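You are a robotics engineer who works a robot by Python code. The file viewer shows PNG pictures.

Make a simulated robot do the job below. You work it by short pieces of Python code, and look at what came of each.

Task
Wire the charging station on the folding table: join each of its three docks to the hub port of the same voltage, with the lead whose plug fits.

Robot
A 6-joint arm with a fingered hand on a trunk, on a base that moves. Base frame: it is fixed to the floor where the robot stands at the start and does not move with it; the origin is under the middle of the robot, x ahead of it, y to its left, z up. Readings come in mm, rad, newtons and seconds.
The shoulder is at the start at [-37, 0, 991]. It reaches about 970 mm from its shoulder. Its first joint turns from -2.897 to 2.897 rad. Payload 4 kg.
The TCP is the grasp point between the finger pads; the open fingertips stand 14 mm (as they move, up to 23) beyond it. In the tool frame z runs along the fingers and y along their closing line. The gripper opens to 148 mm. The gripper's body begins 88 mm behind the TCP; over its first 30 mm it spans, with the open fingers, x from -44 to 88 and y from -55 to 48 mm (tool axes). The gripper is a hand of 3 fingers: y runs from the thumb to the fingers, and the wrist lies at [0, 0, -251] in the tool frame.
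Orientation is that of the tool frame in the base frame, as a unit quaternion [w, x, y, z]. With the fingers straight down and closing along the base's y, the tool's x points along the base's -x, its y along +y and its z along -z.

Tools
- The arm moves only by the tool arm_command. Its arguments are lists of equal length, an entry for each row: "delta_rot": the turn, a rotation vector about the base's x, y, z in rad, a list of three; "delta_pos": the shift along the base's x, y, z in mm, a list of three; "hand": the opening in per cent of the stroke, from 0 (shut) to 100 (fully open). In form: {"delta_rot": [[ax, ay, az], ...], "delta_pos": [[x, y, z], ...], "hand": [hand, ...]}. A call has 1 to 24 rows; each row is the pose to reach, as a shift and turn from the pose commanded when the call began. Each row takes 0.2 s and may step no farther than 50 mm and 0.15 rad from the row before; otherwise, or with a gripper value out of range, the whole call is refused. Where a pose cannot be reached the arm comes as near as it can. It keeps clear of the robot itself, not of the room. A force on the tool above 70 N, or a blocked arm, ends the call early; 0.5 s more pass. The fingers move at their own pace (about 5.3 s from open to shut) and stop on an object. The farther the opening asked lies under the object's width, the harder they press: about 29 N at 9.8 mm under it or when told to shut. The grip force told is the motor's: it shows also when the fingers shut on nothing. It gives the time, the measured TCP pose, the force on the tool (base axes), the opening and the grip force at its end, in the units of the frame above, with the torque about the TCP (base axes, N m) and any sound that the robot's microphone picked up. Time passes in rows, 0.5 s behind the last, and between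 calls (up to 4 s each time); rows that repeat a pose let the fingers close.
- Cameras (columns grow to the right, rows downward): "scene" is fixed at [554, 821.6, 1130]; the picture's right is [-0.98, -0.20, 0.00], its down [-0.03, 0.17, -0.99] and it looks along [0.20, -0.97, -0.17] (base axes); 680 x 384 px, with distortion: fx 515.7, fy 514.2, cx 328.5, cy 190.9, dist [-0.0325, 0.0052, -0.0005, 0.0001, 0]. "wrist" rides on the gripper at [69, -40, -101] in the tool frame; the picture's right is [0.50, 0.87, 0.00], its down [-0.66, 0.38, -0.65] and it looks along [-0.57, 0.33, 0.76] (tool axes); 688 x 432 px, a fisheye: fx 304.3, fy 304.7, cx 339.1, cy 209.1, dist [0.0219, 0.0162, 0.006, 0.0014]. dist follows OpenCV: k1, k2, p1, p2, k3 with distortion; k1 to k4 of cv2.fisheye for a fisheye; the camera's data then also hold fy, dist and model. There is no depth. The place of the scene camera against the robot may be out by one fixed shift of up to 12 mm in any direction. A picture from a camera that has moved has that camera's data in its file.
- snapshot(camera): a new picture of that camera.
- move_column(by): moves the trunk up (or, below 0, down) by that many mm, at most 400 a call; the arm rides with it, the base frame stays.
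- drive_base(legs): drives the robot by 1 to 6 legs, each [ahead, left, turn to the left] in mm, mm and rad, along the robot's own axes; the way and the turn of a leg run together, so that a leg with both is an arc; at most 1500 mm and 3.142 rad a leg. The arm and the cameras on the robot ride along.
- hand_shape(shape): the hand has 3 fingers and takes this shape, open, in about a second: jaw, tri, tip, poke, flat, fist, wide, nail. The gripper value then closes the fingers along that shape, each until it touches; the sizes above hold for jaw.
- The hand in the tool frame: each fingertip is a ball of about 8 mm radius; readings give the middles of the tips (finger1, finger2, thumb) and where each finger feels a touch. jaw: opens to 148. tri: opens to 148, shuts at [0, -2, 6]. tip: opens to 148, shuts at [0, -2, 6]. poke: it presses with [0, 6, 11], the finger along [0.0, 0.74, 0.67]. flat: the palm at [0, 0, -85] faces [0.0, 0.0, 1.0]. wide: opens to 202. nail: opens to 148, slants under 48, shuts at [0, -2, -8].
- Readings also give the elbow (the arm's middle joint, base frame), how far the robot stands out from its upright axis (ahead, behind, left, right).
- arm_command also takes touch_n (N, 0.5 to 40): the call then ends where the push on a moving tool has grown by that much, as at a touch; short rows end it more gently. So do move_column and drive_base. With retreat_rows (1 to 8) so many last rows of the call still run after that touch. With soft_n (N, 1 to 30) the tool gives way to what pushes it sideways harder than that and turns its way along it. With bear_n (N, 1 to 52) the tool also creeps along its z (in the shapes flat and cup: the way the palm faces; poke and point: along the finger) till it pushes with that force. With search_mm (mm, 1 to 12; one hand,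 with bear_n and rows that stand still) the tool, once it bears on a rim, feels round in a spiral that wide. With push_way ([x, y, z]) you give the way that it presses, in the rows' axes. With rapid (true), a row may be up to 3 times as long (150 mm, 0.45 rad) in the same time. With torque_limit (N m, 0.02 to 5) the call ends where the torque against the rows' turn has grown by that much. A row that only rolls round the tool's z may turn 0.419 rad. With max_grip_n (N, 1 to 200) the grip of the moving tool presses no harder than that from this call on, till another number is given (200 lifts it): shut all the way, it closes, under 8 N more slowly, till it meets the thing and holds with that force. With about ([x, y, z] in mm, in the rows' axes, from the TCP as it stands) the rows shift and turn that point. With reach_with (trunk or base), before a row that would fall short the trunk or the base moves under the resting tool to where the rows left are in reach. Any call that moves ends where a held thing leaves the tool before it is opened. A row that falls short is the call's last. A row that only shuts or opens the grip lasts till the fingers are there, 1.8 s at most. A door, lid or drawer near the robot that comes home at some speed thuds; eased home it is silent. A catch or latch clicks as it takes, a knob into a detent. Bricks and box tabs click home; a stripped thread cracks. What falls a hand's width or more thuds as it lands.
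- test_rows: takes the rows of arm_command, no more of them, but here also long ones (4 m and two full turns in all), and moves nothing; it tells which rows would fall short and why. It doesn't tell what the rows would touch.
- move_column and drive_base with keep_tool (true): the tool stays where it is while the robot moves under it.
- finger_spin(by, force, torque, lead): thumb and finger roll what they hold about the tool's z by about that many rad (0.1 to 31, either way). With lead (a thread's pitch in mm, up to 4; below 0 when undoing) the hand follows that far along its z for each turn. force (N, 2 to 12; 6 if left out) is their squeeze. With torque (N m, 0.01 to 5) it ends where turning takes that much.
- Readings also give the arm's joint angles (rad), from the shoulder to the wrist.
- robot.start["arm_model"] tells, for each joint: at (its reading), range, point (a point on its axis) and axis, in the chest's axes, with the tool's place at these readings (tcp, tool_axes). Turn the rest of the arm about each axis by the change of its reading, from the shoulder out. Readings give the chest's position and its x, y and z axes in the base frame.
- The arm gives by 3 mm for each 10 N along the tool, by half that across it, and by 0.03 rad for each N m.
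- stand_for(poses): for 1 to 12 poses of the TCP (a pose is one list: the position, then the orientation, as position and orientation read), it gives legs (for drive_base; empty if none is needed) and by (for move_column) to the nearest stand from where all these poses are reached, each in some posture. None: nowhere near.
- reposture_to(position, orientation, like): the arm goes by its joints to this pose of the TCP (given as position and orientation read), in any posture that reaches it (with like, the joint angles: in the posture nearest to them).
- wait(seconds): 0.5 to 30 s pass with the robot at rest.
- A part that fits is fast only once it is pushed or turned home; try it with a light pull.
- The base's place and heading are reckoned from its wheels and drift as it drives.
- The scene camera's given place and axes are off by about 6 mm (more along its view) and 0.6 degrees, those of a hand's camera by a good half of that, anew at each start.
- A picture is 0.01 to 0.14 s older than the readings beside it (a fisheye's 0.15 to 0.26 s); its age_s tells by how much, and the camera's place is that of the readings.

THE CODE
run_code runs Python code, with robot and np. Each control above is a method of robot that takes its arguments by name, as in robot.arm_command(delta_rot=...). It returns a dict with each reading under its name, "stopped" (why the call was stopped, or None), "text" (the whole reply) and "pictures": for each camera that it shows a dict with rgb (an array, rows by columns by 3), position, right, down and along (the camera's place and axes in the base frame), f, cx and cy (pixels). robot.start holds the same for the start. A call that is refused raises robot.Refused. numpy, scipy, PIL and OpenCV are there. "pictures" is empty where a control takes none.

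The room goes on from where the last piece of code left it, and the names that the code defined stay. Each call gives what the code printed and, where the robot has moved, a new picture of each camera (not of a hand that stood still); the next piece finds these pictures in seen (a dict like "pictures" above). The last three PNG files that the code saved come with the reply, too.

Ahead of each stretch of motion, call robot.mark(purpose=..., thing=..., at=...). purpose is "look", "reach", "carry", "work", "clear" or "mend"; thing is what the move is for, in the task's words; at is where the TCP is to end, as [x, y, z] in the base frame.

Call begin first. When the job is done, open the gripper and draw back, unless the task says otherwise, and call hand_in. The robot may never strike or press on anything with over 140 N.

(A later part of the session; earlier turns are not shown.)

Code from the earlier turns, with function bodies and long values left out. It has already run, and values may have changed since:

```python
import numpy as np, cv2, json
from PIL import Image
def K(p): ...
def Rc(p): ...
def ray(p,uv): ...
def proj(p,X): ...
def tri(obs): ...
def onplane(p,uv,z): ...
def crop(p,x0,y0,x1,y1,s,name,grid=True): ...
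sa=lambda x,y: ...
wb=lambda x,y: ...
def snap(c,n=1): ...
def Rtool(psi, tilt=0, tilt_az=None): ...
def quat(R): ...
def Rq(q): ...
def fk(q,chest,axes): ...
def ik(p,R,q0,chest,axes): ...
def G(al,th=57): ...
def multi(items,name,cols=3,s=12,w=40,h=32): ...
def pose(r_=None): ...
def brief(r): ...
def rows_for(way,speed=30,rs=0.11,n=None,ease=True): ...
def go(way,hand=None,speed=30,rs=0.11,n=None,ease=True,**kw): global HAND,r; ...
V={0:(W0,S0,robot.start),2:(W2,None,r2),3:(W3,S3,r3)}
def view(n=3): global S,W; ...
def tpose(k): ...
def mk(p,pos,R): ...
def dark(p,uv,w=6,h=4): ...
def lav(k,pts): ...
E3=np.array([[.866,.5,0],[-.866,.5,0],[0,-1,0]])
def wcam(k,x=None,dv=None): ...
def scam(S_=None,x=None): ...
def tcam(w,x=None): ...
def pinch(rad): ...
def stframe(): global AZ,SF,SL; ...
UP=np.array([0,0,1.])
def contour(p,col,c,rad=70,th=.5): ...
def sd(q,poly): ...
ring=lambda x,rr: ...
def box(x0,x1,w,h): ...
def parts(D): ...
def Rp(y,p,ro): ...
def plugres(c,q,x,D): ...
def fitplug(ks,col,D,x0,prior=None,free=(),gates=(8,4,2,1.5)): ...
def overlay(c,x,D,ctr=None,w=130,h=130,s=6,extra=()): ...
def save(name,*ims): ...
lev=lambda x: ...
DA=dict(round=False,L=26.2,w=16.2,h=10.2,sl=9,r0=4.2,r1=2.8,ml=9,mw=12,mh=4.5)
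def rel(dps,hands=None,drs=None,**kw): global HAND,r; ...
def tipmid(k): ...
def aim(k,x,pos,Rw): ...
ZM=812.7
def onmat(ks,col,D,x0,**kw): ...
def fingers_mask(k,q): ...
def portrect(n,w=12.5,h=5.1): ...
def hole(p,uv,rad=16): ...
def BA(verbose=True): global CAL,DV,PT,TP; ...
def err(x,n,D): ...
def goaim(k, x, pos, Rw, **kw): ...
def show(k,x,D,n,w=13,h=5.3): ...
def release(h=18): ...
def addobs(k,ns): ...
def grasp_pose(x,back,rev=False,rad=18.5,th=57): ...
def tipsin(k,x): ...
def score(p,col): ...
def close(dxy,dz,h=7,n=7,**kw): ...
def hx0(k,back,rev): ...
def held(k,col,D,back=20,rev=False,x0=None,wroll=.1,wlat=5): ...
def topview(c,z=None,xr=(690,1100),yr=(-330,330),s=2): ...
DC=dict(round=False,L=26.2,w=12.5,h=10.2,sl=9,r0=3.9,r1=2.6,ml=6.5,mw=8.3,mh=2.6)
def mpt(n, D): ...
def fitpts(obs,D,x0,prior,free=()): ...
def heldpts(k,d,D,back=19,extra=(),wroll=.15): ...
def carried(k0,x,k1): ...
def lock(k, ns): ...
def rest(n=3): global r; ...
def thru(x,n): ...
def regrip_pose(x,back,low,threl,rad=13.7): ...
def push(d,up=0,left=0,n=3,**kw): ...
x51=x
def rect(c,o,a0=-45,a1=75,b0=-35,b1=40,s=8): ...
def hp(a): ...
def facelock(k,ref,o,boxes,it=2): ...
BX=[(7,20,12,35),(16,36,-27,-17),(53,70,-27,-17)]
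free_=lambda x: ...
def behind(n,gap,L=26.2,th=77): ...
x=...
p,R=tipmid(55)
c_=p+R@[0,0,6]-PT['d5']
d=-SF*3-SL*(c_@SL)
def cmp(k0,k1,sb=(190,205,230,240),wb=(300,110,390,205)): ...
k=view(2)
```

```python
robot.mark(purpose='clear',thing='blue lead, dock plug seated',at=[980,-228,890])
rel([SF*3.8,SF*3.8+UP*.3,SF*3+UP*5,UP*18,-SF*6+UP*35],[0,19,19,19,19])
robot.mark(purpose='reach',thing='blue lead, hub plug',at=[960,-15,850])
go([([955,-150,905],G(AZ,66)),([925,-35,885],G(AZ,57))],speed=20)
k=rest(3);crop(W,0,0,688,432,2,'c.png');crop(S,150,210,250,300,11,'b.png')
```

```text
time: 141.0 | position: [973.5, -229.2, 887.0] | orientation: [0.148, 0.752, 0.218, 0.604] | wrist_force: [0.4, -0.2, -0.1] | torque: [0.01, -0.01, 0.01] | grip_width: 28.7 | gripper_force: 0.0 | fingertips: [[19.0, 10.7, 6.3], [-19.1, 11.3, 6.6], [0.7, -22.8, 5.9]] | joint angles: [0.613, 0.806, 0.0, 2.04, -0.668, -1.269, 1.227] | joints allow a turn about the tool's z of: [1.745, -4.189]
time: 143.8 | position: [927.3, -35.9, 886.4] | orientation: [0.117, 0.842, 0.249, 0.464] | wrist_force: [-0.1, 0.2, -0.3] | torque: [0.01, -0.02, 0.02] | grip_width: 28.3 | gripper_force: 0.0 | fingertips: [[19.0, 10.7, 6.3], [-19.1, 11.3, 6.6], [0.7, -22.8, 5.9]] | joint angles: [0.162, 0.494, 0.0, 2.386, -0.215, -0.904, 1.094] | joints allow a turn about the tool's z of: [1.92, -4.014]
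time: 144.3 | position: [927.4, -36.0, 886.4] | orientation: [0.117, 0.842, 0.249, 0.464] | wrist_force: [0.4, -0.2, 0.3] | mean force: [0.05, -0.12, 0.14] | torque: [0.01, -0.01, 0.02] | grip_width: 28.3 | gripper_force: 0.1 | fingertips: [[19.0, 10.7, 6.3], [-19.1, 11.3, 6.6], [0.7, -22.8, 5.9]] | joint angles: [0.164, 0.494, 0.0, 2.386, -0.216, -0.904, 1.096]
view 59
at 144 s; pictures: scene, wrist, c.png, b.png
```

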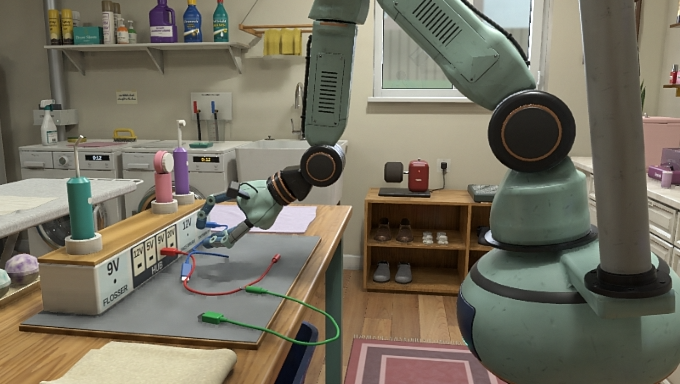

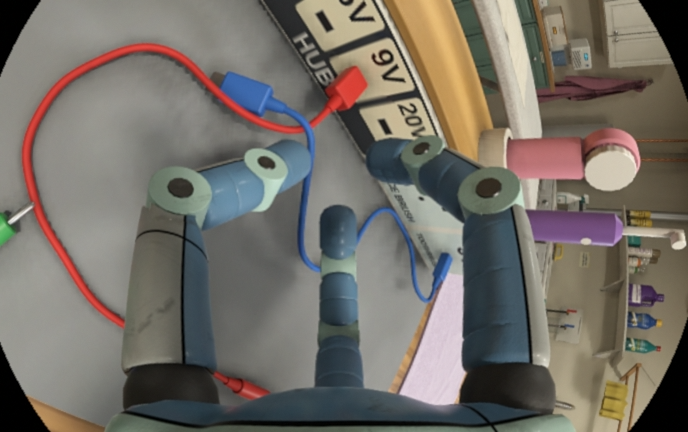

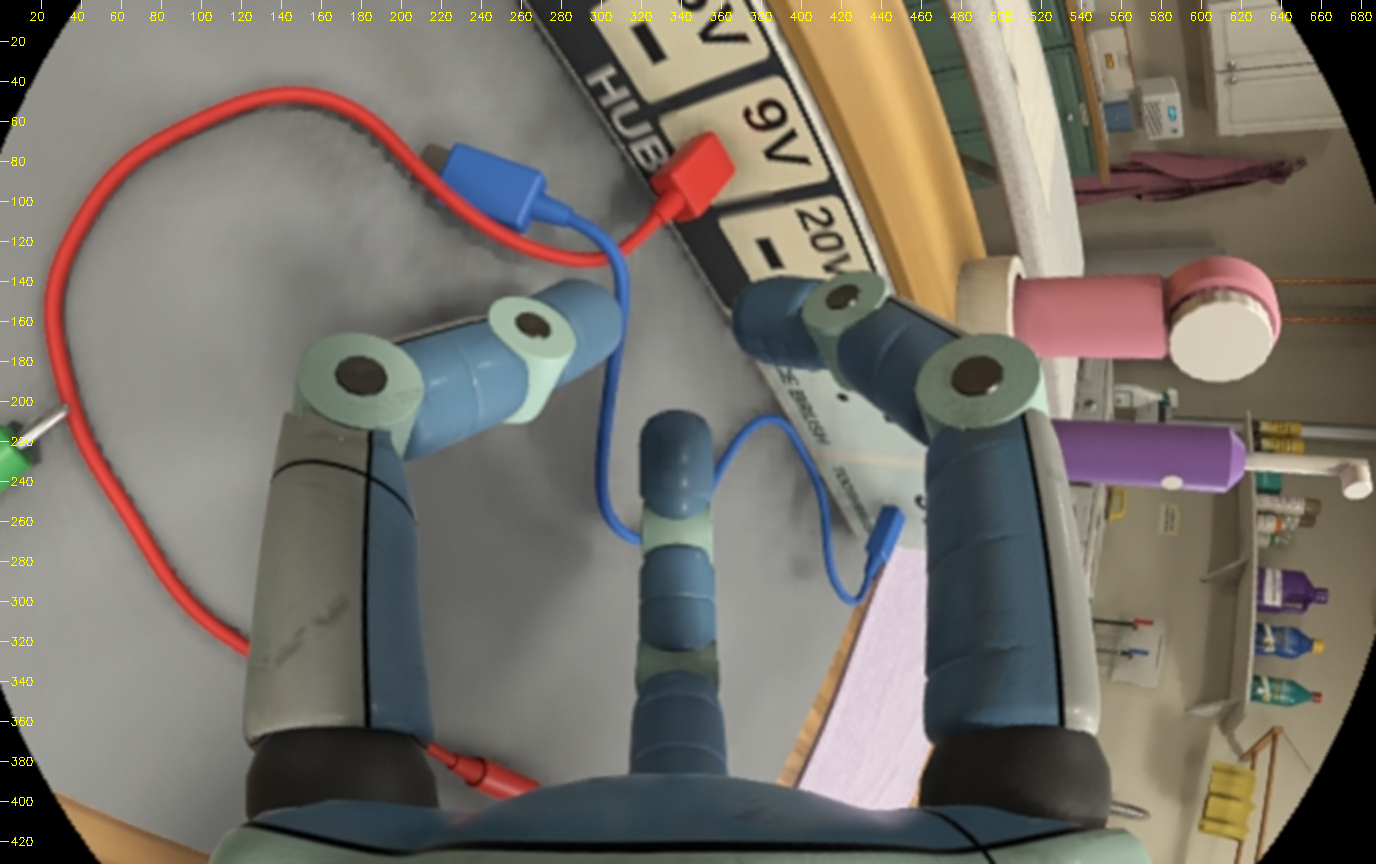

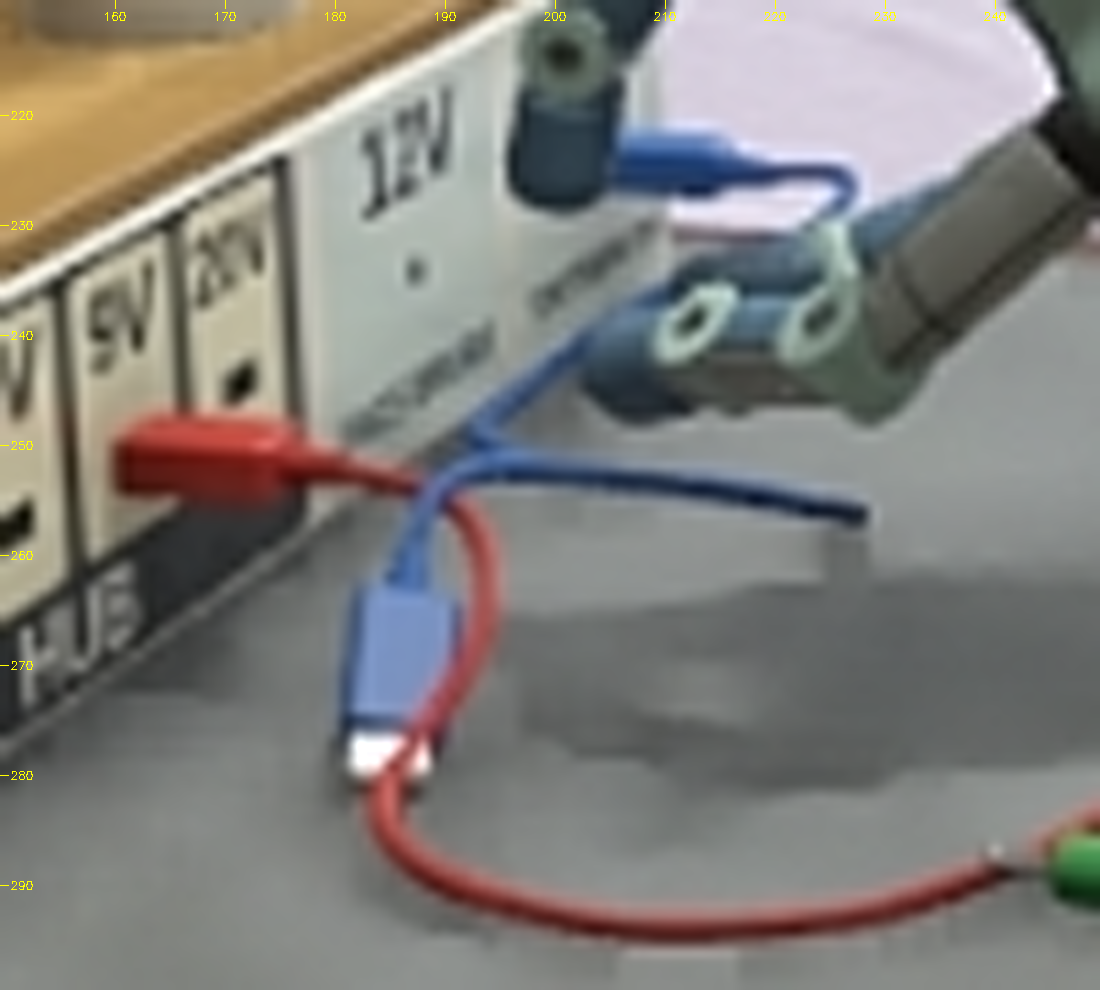

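```python
lock(59,['h5'])
c=wcam(59);sc_=scam(S)
a,_=tri([(c,np.array((268,103))),(sc_,np.array((186,264)))]);b,_=tri([(c,np.array((222,84))),(sc_,np.array((185,276)))]);print(a,b)
d=(b-a)/np.linalg.norm(b-a)
x0=np.r_[b,np.degrees(np.arctan2(d[1],d[0])),np.degrees(np.arcsin(d[2])),0]
xA,_=fitpts([(c,dict(FRT=(228,71),RRT=(272.5,86.5),RLT=(264,114.5),SRE=(284,109))),(sc_,dict(RRT=(181.5,262.5),RLT=(191,263),FRT=(180.3,275),MRT=(181.3,280)))],DA,x0,lambda x:[0])
save('a.png',overlay(c,xA,DA,ctr=(260,100)),overlay(sc_,xA,DA,w=50,h=50,s=14))
def curve3d(c1,pl1,c2,pl2):
    from scipy.interpolate import splprep,splev
    f=lambda pl,n:np.array(splev(np.linspace(0,1,n),splprep(np.array(pl,float).T,s=0)[0])).T
    A=f(pl1,16);B=f(pl2,200);out=[]
    for u in A:
        res=[tri([(c1,u),(c2,v)]) for v in B];i=np.argmin([np.linalg.norm(e)+max(0,ZM-X[2])+max(0,X[2]-860) for X,e in res]);out.append(np.r_[res[i][0],np.linalg.norm(res[i][1])])
    return np.array(out)
RC=curve3d(c,[(330,108),(312,124),(295,129),(270,125),(240,109),(215,88),(190,63),(165,49),(145,46)],sc_,[(180,252),(188,253.7),(192,256.5),(194,263),(192,270),(187,277),(184.5,282),(186,288),(192,291.5),(200,293)])
print(np.c_[RC,(RC[:,:3]-xA[:3])@Rp(*xA[3:])])
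```

```text
{'h5': array([-0.14, -1.38])}
[959.88  -1.47 836.6 ] [951.65  21.3  822.62]
fit [952.39  18.65 820.98 112.85 -31.67 -15.91] res [ 1.6  0.9  0.7  0.6 -1.5 -1.1 -0.4 -1.2  0.5  0.5 -0.2  1.   1.4 -0.8  1.2 -0.5  0. ]
[[982.68 -24.28 851.26   0.41 -59.58 -10.49  -4.21]
 [973.26 -25.01 850.01   0.3  -56.39  -2.    -1.27]
 [964.01 -23.26 848.19   0.23 -50.99   5.21   2.02]
 [956.85 -19.64 845.29   0.23 -44.27  10.01   4.15]
 [951.74 -14.15 842.5    0.24 -36.81  12.12   6.14]
 [947.85  -7.69 840.03   0.2  -29.16  12.66   8.18]
 [960.37  -6.04 812.97   0.15 -17.8    7.74 -19.  ]
 [951.36   4.   821.83   0.16 -11.6    8.07  -4.11]
 [946.32  12.54 826.04   0.16  -5.45   6.96   4.67]
 [943.59  20.4  827.56   0.16   0.82   4.89   9.96]
 [943.23  28.06 826.13   0.15   7.71   1.64  11.7 ]
 [945.4   36.03 819.99   0.14  16.46  -2.76   8.56]
 [940.69  43.16 824.97   0.14  21.    -3.62  17.31]
 [939.04  50.54 821.84   0.14  28.97  -5.25  18.14]
 [935.4   57.01 819.9    0.14  36.27  -5.05  20.5 ]
 [930.57  62.35 817.62   0.26  43.25  -3.21  22.72]]
at 144 s; pictures: a.png
```

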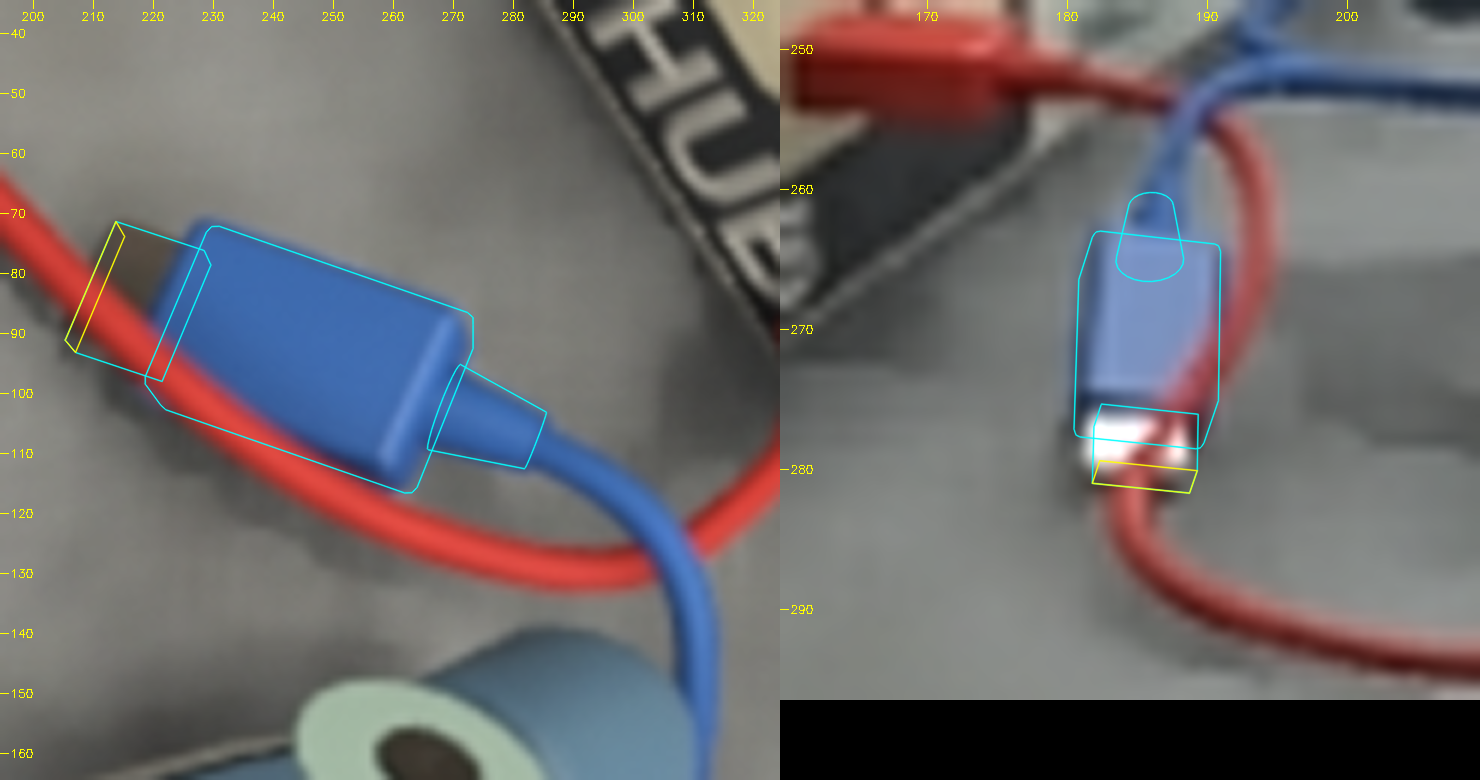

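```python
DB=dict(round=True,L=26.2,w=10.6,h=10.6,sl=9,r0=3.9,r1=2.6,ml=9,mw=5.5,mh=5.5)
xB,D_=fitplug([5,25,59],'r',DB,np.array([830,-134,818,-88,0,0]),lambda x:[x[4]*2,x[5]*5,(x[2]-5.3-ZM)*10],free=('L','w'))
tgt,Rg=grasp_pose(xB,19);print(tgt)
robot.mark(purpose='reach',thing='red lead, barrel plug',at=[tgt[0],tgt[1],830])
go([([870,-80,885],G(-45)),(tgt+[0,2,11],Rg)],hand=15,speed=15,rs=.12)
k=rest(2);xB,D_=fitplug([k],'r',DB,xB,lambda x:[x[4]*2,x[5]*5,(x[2]-x[7]/2-ZM)*10],free=('L','w'));save('a.png',overlay(wcam(k),xB,D_,w=110,h=110,s=9));tipsin(k,xB)
```

```text
fit [ 829.95 -138.12  816.17  -86.54    3.33    0.     26.88   10.33] n [67, 109, 73] rms 1.53
[ 828.81 -119.16  831.73]
time: 147.7 | position: [827.9, -118.2, 843.9] | orientation: [0.402, 0.774, -0.418, 0.252] | wrist_force: [0.9, -0.5, -0.5] | torque: [0.01, 0.01, -0.03] | grip_width: 21.6 | gripper_force: 0.1 | fingertips: [[15.8, 9.3, 6.3], [-15.7, 9.9, 5.9], [0.7, -19.2, 6.6]] | joint angles: [-0.18, 0.698, 0.0, 2.025, 1.847, -1.072, 0.764] | joints allow a turn about the tool's z of: [2.094, -3.665]
time: 148.2 | position: [828.0, -118.1, 843.9] | orientation: [0.402, 0.774, -0.417, 0.253] | wrist_force: [0.3, 0.5, 0.2] | mean force: [-0.04, 0.18, 0.42] | torque: [-0.02, -0.01, -0.01] | grip_width: 21.6 | gripper_force: 0.1 | fingertips: [[15.8, 9.3, 6.3], [-15.7, 9.9, 5.9], [0.7, -19.2, 6.6]] | joint angles: [-0.18, 0.696, 0.0, 2.025, 1.847, -1.072, 0.764]
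view 60
fit [ 829.27 -136.6   818.42  -86.91   -0.01    0.     27.74   11.43] n [72] rms 0.28
tips in plug frame [[-3.6, -0.5, 36.8], [-18.6, -16.8, 14.3], [-18.5, 16.6, 13.9]]
at 148 s; pictures: scene, wrist, a.png
```

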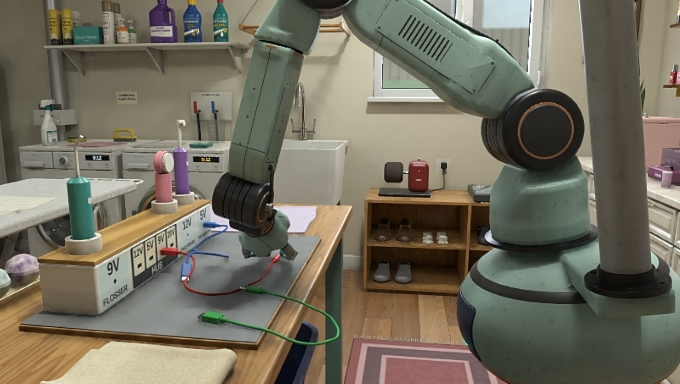

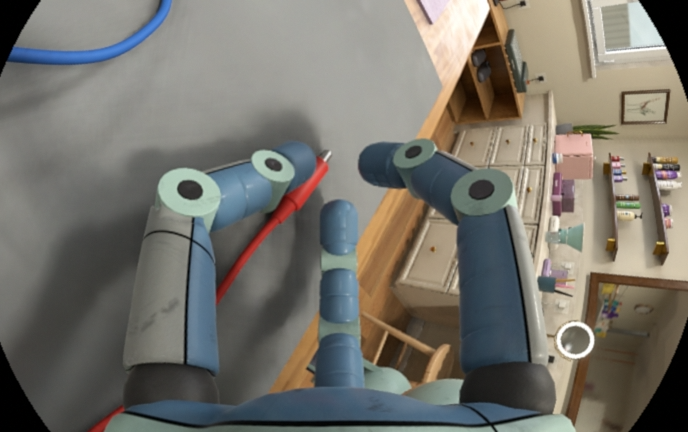

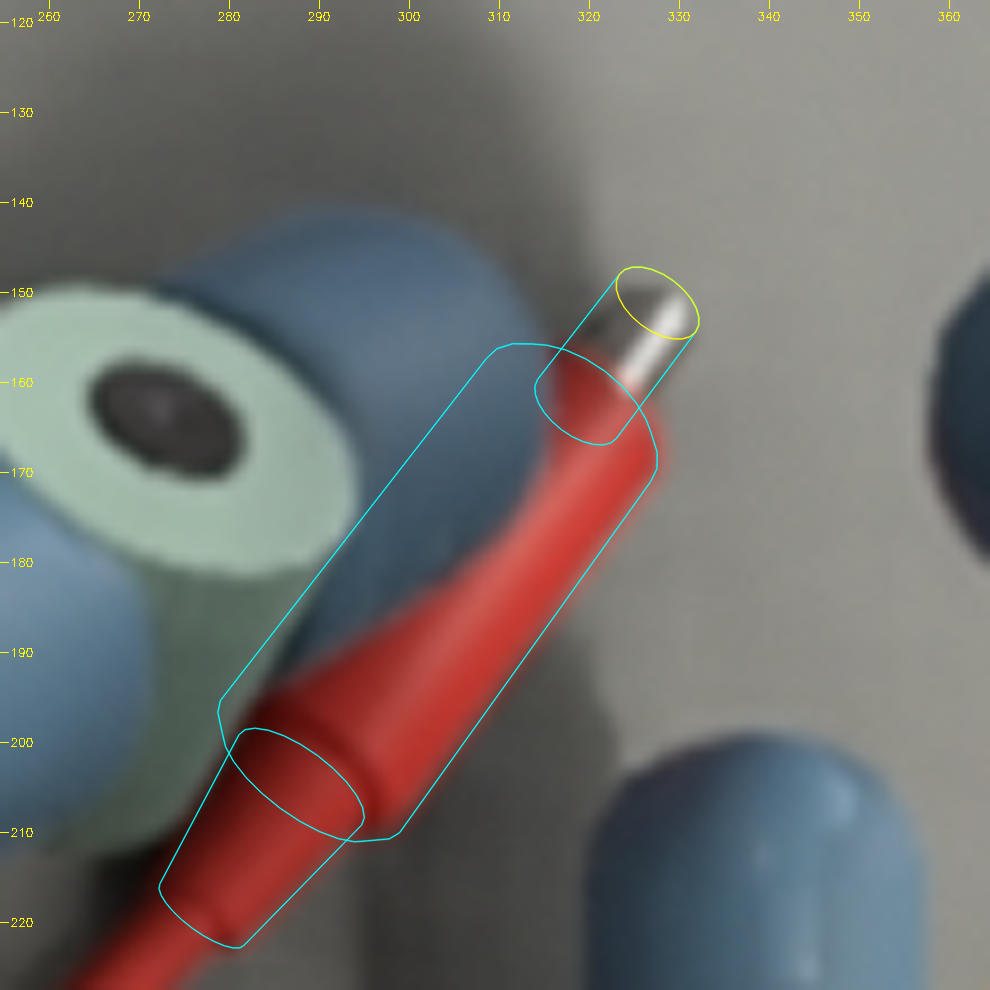

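```python
import inspect
print(pose())
print(xB)
```

```text
(array([ 828. , -118.1,  843.9]), array([[ 0.52, -0.85,  0.06],
       [-0.44, -0.33, -0.83],
       [ 0.73,  0.41, -0.55]]))
[ 829.27 -136.6   818.42  -86.91   -0.01    0.  ]
at 148 s; pictures: none, as the robot has not moved
```

```python
Image.fromarray(cv2.resize(W['rgb'],None,fx=2,fy=2,interpolation=cv2.INTER_CUBIC)).save('a.png')
crop(S,60,140,340,300,5,'b.png')
print(sorted(V.keys()))
for k in sorted(V): print(k,np.round(V[k][2]['position']) if V[k][2] else None)
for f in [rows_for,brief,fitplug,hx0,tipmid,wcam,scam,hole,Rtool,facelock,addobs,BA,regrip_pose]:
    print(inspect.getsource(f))
```

```text
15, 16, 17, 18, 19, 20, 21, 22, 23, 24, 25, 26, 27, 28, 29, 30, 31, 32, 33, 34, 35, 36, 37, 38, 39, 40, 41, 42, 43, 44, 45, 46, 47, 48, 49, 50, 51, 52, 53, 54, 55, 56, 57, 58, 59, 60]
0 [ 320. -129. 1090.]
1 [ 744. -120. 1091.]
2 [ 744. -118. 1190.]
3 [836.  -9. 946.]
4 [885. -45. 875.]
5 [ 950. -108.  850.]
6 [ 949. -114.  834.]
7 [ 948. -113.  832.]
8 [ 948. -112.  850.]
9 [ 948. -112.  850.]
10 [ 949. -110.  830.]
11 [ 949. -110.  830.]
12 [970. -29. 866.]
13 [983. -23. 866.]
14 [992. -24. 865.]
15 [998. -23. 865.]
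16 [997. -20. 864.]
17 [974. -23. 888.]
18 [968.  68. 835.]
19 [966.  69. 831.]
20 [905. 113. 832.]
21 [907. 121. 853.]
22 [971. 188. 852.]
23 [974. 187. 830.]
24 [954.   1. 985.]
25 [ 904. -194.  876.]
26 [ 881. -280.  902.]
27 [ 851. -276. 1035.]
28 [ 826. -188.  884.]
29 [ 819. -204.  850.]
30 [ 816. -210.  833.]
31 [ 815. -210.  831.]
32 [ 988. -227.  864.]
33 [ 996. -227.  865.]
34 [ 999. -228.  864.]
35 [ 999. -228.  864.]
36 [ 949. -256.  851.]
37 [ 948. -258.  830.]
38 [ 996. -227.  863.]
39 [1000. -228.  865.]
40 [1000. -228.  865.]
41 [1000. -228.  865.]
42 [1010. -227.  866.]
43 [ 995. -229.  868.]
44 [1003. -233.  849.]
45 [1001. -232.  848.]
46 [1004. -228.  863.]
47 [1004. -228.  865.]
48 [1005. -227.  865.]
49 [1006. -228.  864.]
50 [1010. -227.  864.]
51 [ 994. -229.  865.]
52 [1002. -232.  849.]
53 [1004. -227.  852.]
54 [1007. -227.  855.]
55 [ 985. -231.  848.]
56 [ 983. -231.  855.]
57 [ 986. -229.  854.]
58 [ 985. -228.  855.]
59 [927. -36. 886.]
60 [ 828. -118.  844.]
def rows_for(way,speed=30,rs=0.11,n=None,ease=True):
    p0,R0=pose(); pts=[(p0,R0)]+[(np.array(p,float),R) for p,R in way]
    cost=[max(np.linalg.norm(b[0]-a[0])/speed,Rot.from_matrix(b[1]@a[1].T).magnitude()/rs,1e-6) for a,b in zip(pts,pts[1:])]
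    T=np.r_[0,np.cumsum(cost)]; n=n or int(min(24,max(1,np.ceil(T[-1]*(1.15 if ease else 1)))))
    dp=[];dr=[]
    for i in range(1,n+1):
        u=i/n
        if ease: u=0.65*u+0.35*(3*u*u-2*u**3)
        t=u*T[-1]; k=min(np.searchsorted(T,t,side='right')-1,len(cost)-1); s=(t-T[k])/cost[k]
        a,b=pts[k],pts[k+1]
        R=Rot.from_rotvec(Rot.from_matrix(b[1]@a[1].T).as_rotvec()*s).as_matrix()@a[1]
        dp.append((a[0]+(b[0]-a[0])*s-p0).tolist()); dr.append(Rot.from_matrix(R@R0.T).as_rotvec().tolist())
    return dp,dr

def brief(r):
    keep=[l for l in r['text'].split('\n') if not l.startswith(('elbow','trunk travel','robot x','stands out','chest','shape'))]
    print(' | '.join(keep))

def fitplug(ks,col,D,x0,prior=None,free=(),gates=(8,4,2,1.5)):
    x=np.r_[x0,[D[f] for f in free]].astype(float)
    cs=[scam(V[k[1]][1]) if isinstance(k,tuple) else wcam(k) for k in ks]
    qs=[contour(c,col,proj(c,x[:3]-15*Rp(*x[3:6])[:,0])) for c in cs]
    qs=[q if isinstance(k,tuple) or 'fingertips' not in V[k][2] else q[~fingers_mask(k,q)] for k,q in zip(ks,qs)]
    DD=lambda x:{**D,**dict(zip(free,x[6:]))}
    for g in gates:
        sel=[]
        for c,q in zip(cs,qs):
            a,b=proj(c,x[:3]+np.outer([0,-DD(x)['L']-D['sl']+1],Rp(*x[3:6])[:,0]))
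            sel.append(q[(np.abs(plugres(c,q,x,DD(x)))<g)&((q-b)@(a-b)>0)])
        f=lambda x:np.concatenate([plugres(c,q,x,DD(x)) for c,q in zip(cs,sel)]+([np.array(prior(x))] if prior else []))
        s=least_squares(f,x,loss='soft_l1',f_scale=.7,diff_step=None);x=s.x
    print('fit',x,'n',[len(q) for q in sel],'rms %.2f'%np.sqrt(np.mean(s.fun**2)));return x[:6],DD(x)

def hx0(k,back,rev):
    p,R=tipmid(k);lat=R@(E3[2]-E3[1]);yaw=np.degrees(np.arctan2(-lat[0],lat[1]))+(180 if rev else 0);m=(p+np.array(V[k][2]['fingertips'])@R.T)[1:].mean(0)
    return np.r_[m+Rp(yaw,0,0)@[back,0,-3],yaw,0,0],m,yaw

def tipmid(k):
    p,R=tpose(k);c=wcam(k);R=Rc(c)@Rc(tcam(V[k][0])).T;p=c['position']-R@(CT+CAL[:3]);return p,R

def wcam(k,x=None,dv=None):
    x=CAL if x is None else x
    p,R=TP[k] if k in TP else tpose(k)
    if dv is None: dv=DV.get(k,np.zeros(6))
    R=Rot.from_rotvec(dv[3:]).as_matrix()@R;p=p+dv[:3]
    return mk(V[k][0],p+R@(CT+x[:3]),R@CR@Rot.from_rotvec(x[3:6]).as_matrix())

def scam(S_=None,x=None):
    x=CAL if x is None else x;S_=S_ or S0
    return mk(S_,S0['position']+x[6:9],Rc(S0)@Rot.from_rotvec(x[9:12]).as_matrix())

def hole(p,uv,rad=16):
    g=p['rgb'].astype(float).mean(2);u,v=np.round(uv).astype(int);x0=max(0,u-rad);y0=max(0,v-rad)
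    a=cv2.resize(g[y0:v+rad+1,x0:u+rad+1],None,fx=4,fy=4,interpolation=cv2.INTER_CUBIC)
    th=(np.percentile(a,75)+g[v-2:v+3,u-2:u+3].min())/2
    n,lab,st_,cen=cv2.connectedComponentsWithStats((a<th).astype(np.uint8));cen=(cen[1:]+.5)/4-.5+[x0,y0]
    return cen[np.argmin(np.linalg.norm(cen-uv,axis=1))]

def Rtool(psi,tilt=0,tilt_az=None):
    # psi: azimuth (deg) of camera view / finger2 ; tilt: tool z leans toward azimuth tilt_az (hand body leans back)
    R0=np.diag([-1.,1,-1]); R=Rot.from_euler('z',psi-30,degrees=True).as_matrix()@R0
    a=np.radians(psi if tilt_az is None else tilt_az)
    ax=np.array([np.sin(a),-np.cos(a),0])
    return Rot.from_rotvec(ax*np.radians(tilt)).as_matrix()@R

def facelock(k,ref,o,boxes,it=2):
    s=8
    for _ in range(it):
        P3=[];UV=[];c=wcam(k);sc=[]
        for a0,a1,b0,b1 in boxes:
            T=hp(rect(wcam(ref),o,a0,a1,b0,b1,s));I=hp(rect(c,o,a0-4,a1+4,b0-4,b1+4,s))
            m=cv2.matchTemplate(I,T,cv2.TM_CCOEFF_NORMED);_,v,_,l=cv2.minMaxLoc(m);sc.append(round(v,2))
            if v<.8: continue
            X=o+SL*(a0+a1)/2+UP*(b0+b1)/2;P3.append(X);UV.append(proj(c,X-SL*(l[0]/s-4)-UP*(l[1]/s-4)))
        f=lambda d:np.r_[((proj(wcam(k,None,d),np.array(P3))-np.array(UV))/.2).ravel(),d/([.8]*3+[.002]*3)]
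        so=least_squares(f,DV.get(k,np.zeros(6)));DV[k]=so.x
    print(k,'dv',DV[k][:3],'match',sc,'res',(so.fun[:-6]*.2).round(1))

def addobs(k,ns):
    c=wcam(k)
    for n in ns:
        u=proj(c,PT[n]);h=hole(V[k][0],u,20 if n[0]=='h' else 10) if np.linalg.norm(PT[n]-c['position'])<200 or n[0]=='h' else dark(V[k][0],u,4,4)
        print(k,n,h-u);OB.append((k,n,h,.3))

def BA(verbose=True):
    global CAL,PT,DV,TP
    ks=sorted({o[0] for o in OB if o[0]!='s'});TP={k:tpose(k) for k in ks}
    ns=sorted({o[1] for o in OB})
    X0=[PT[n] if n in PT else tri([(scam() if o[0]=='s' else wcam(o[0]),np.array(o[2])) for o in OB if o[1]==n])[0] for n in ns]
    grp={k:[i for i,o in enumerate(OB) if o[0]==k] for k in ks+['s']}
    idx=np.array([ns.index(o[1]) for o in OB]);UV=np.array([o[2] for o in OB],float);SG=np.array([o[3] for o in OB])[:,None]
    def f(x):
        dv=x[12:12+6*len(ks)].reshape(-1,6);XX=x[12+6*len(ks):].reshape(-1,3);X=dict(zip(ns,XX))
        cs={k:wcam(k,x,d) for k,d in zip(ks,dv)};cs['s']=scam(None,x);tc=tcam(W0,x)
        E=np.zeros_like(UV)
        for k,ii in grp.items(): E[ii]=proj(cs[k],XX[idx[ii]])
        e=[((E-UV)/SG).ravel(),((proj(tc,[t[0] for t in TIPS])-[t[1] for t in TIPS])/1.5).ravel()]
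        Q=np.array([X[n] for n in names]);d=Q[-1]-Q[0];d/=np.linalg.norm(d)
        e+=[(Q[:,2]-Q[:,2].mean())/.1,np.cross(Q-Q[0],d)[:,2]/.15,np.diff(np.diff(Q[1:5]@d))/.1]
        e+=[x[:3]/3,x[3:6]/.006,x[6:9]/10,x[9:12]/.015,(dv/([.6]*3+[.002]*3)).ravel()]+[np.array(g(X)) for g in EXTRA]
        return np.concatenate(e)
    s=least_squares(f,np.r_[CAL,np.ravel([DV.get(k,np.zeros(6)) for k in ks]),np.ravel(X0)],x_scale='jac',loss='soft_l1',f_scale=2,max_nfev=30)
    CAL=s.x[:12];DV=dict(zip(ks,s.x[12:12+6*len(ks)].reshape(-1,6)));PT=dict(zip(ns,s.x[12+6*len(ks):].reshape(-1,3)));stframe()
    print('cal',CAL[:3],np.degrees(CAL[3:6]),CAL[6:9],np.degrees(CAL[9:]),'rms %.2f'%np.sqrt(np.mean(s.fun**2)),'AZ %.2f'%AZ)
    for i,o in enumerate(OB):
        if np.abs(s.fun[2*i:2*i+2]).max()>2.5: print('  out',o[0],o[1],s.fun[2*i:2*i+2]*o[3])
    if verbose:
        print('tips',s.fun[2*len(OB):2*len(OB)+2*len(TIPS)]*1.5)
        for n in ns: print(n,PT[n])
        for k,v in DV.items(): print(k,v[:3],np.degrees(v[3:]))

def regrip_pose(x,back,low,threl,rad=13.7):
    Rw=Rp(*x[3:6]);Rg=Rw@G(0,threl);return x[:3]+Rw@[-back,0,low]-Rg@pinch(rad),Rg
at 148 s; pictures: a.png, b.png
```

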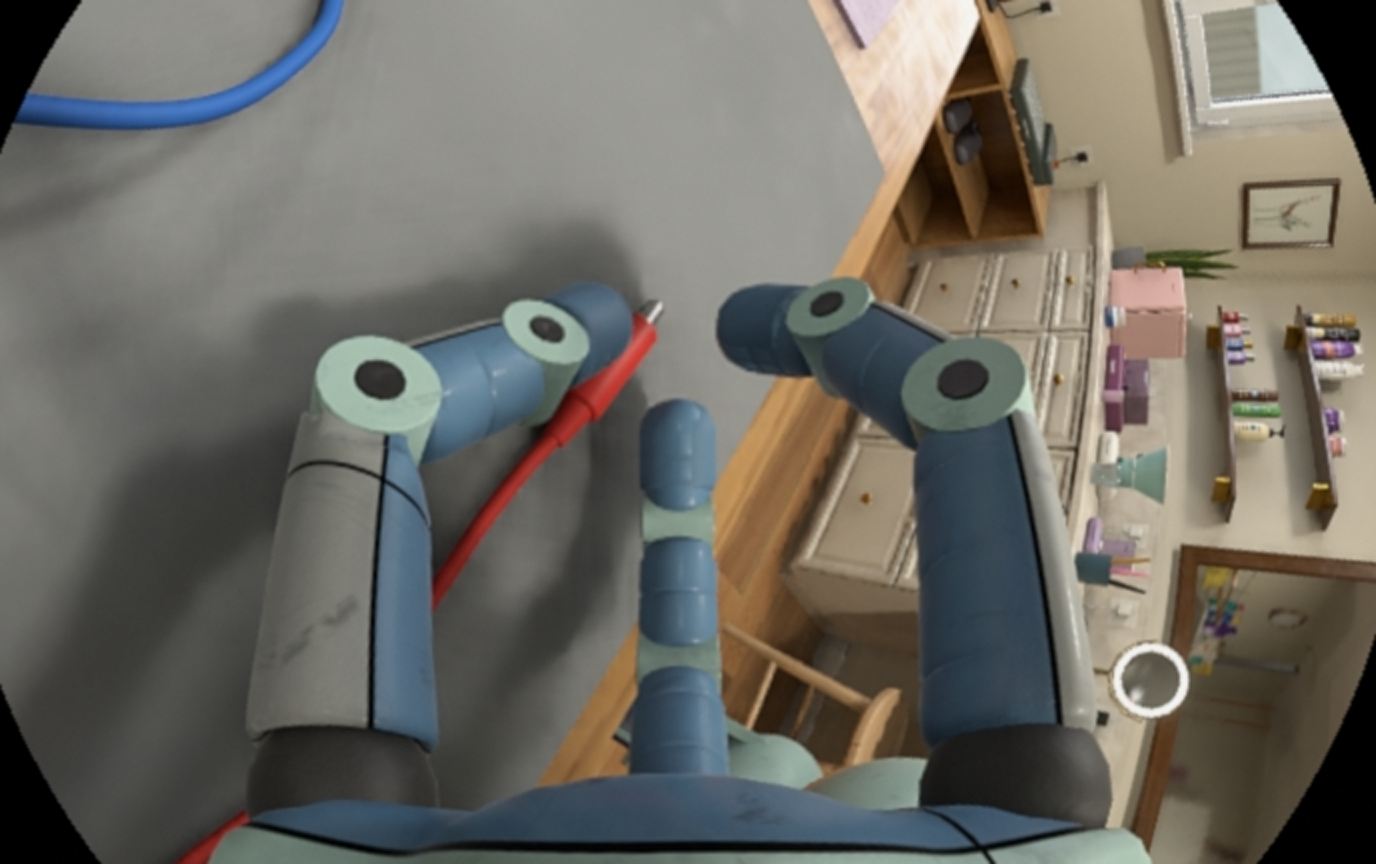

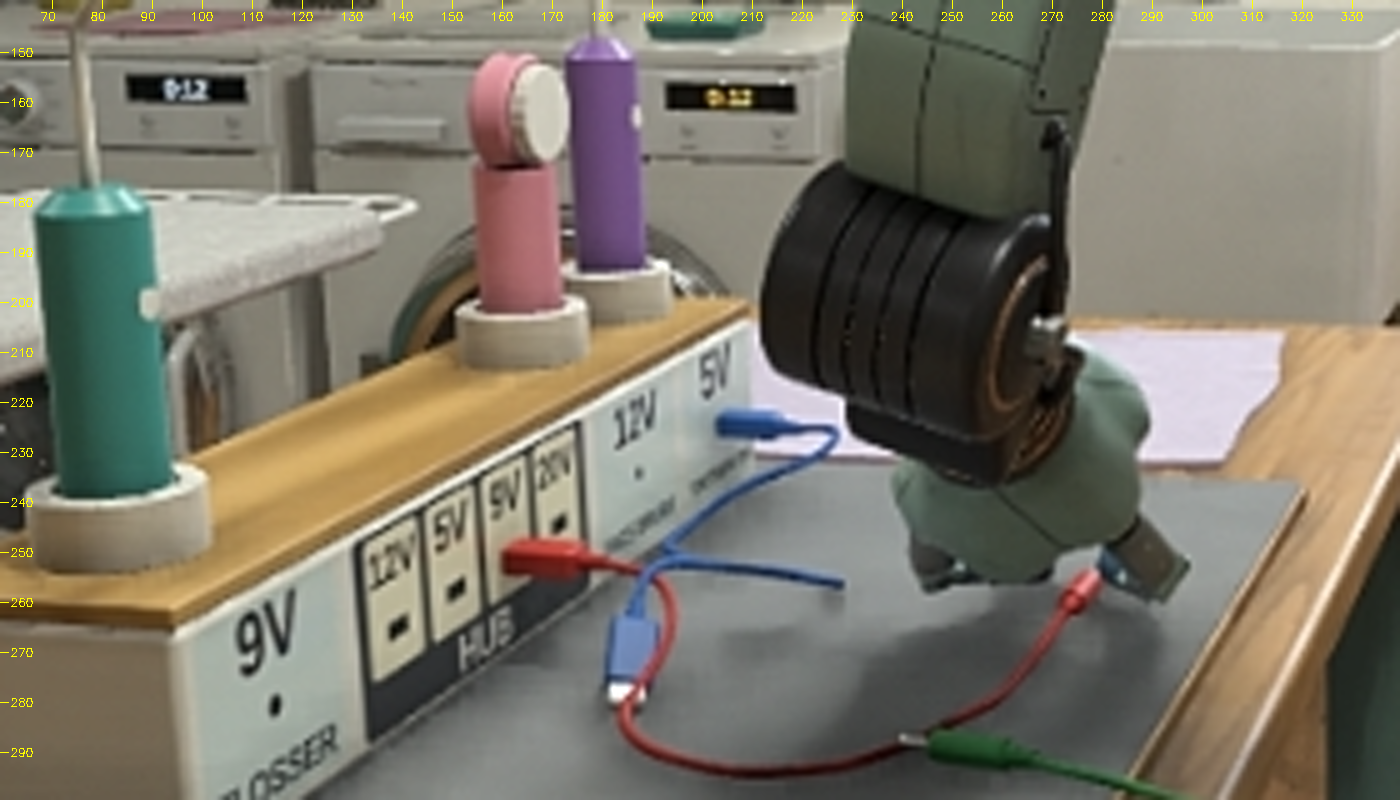

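```python
save('a.png',topview(wcam(59)))
save('b.png',topview(wcam(27)))
save('c.png',topview(scam(S)))
print(DB,DA,DC,E3)
```

```text
{'round': True, 'L': 26.2, 'w': 10.6, 'h': 10.6, 'sl': 9, 'r0': 3.9, 'r1': 2.6, 'ml': 9, 'mw': 5.5, 'mh': 5.5} {'round': False, 'L': 26.2, 'w': 16.2, 'h': 10.2, 'sl': 9, 'r0': 4.2, 'r1': 2.8, 'ml': 9, 'mw': 12, 'mh': 4.5} {'round': False, 'L': 26.2, 'w': 12.3, 'h': 10.3, 'sl': 9, 'r0': 3.9, 'r1': 2.6, 'ml': 6.8, 'mw': 8.3, 'mh': 2.6} [[ 0.87  0.5   0.  ]
 [-0.87  0.5   0.  ]
 [ 0.   -1.    0.  ]]
at 148 s; pictures: a.png, b.png, c.png
```

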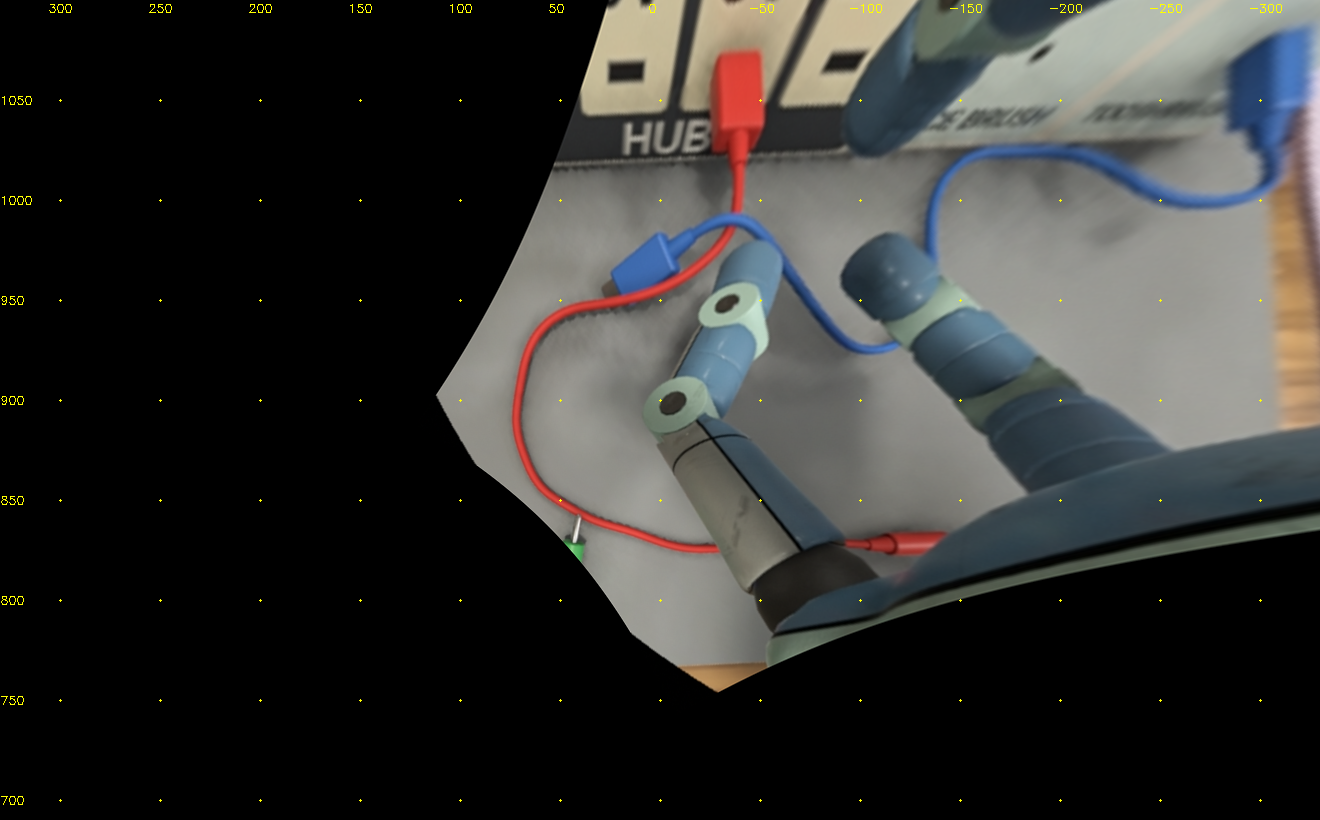

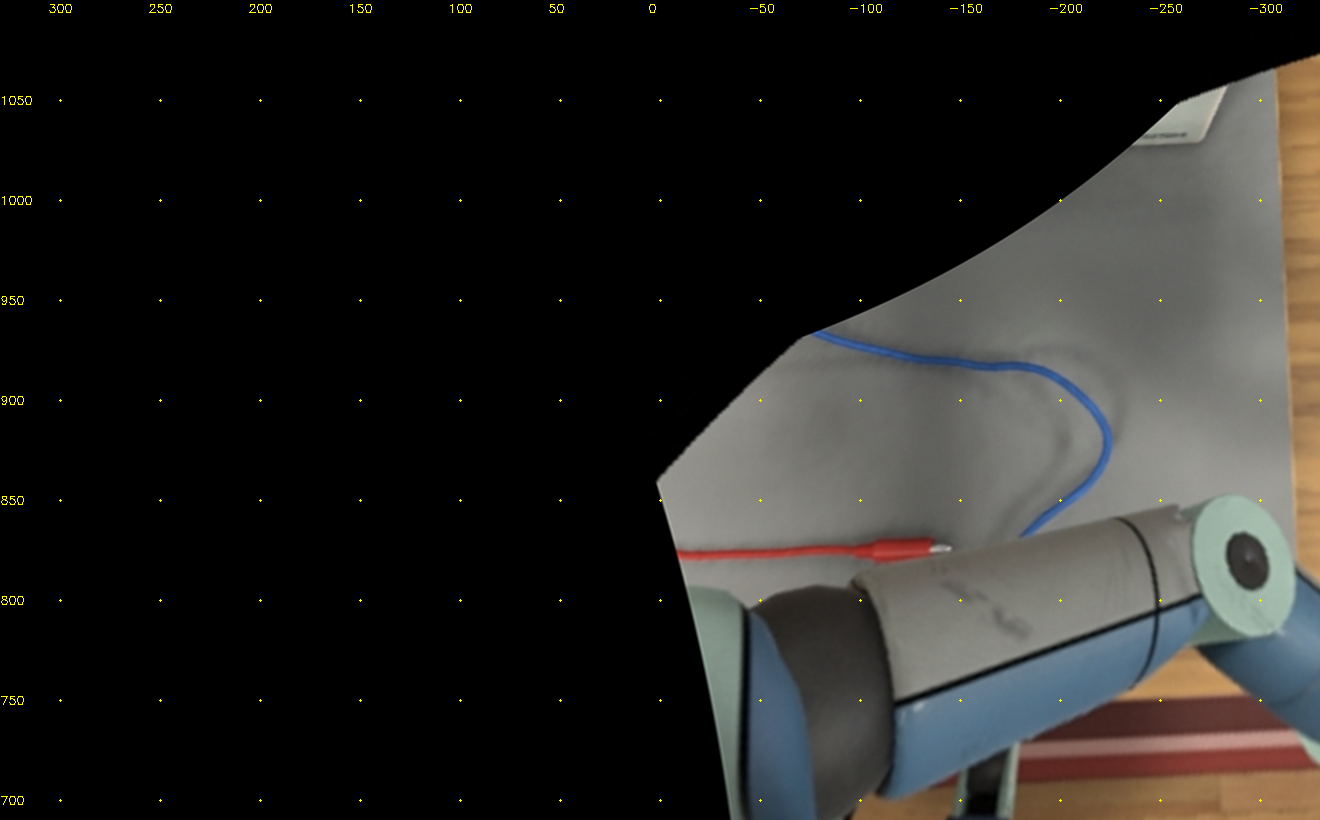

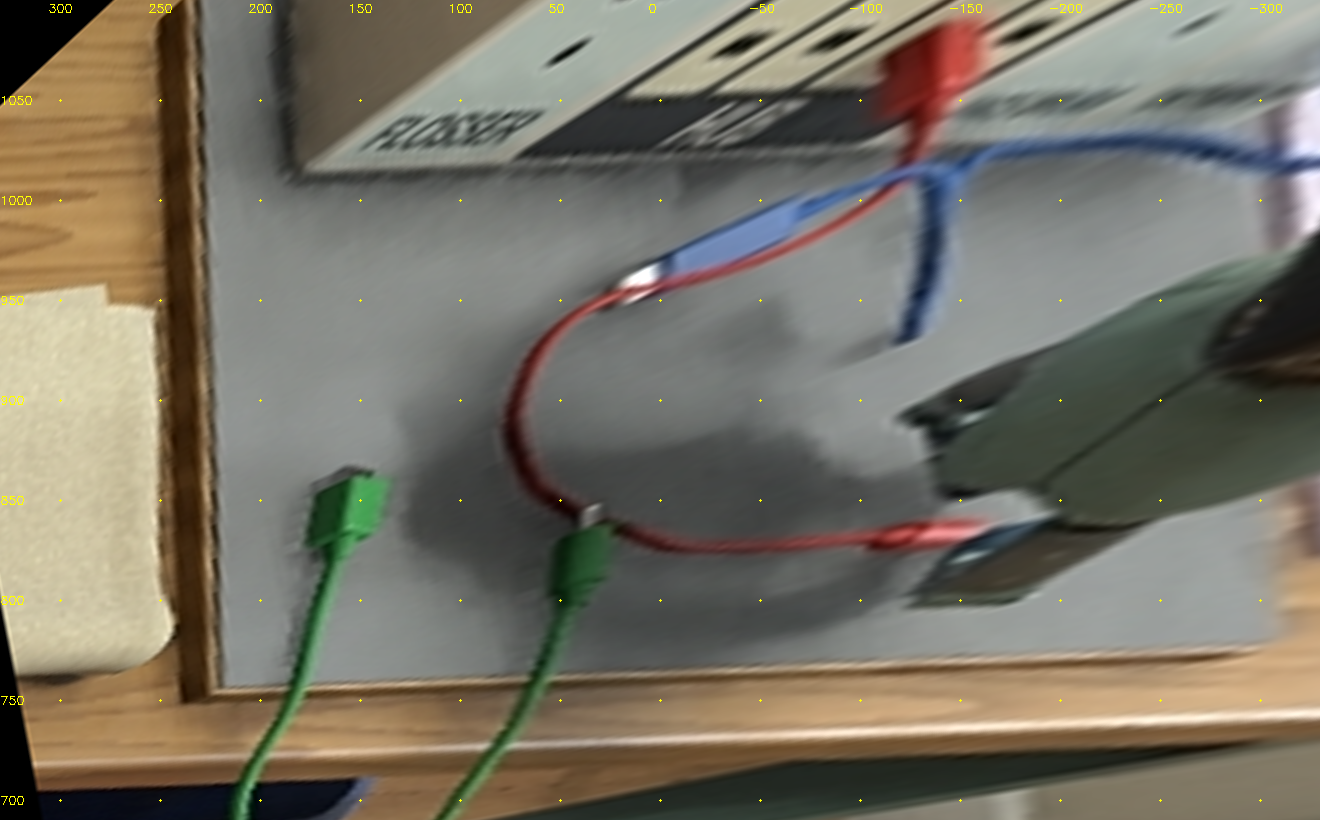

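```python
p,R=pose()
robot.mark(purpose='reach',thing='red lead, barrel plug',at=[p[0],p[1],829.3])
dz=829.3-p[2]
rel([[0,0,dz*.35],[0,0,dz*.7],[0,0,dz+2.3],[0,0,dz+.8]]+[[0,0,dz]]*8,[15,15,15]+[0]*9,max_grip_n=5)
k=view()
xh=held(k,'r',DB,back=18.5)
save('a.png',overlay(wcam(k),xh,DB,w=130,h=130,s=7))
```

```text
time: 151.0 | position: [826.8, -117.7, 828.6] | orientation: [0.403, 0.774, -0.417, 0.254] | wrist_force: [0.7, -0.3, 1.6] | mean force: [0.95, -0.1, 2.47] | torque: [-0.01, -0.01, 0.0] | grip_width: 8.1 | gripper_force: 3.6 | fingertips: [[1.7, 1.7, 3.2], [-10.0, 6.6, 5.1], [0.5, -12.2, 5.5]] | touch: [[-0.9, -1.2, 6.1], [-8.8, 1.9, 6.7], [-3.9, -8.2, 6.0]] | joint angles: [-0.182, 0.735, 0.0, 2.012, 1.833, -1.065, 0.792] | joints allow a turn about the tool's z of: [2.094, -3.665]
view 61
fit [ 831.22 -132.99  825.62  -74.97   18.59    0.  ] n [44] rms 0.50
tips in plug frame [[-10.8, -1.3, 7.4], [-17.5, -10.6, 1.7], [-13.4, 10.5, -0.0]]
hand yaw -86.4
at 151 s; pictures: scene, wrist, a.png
```

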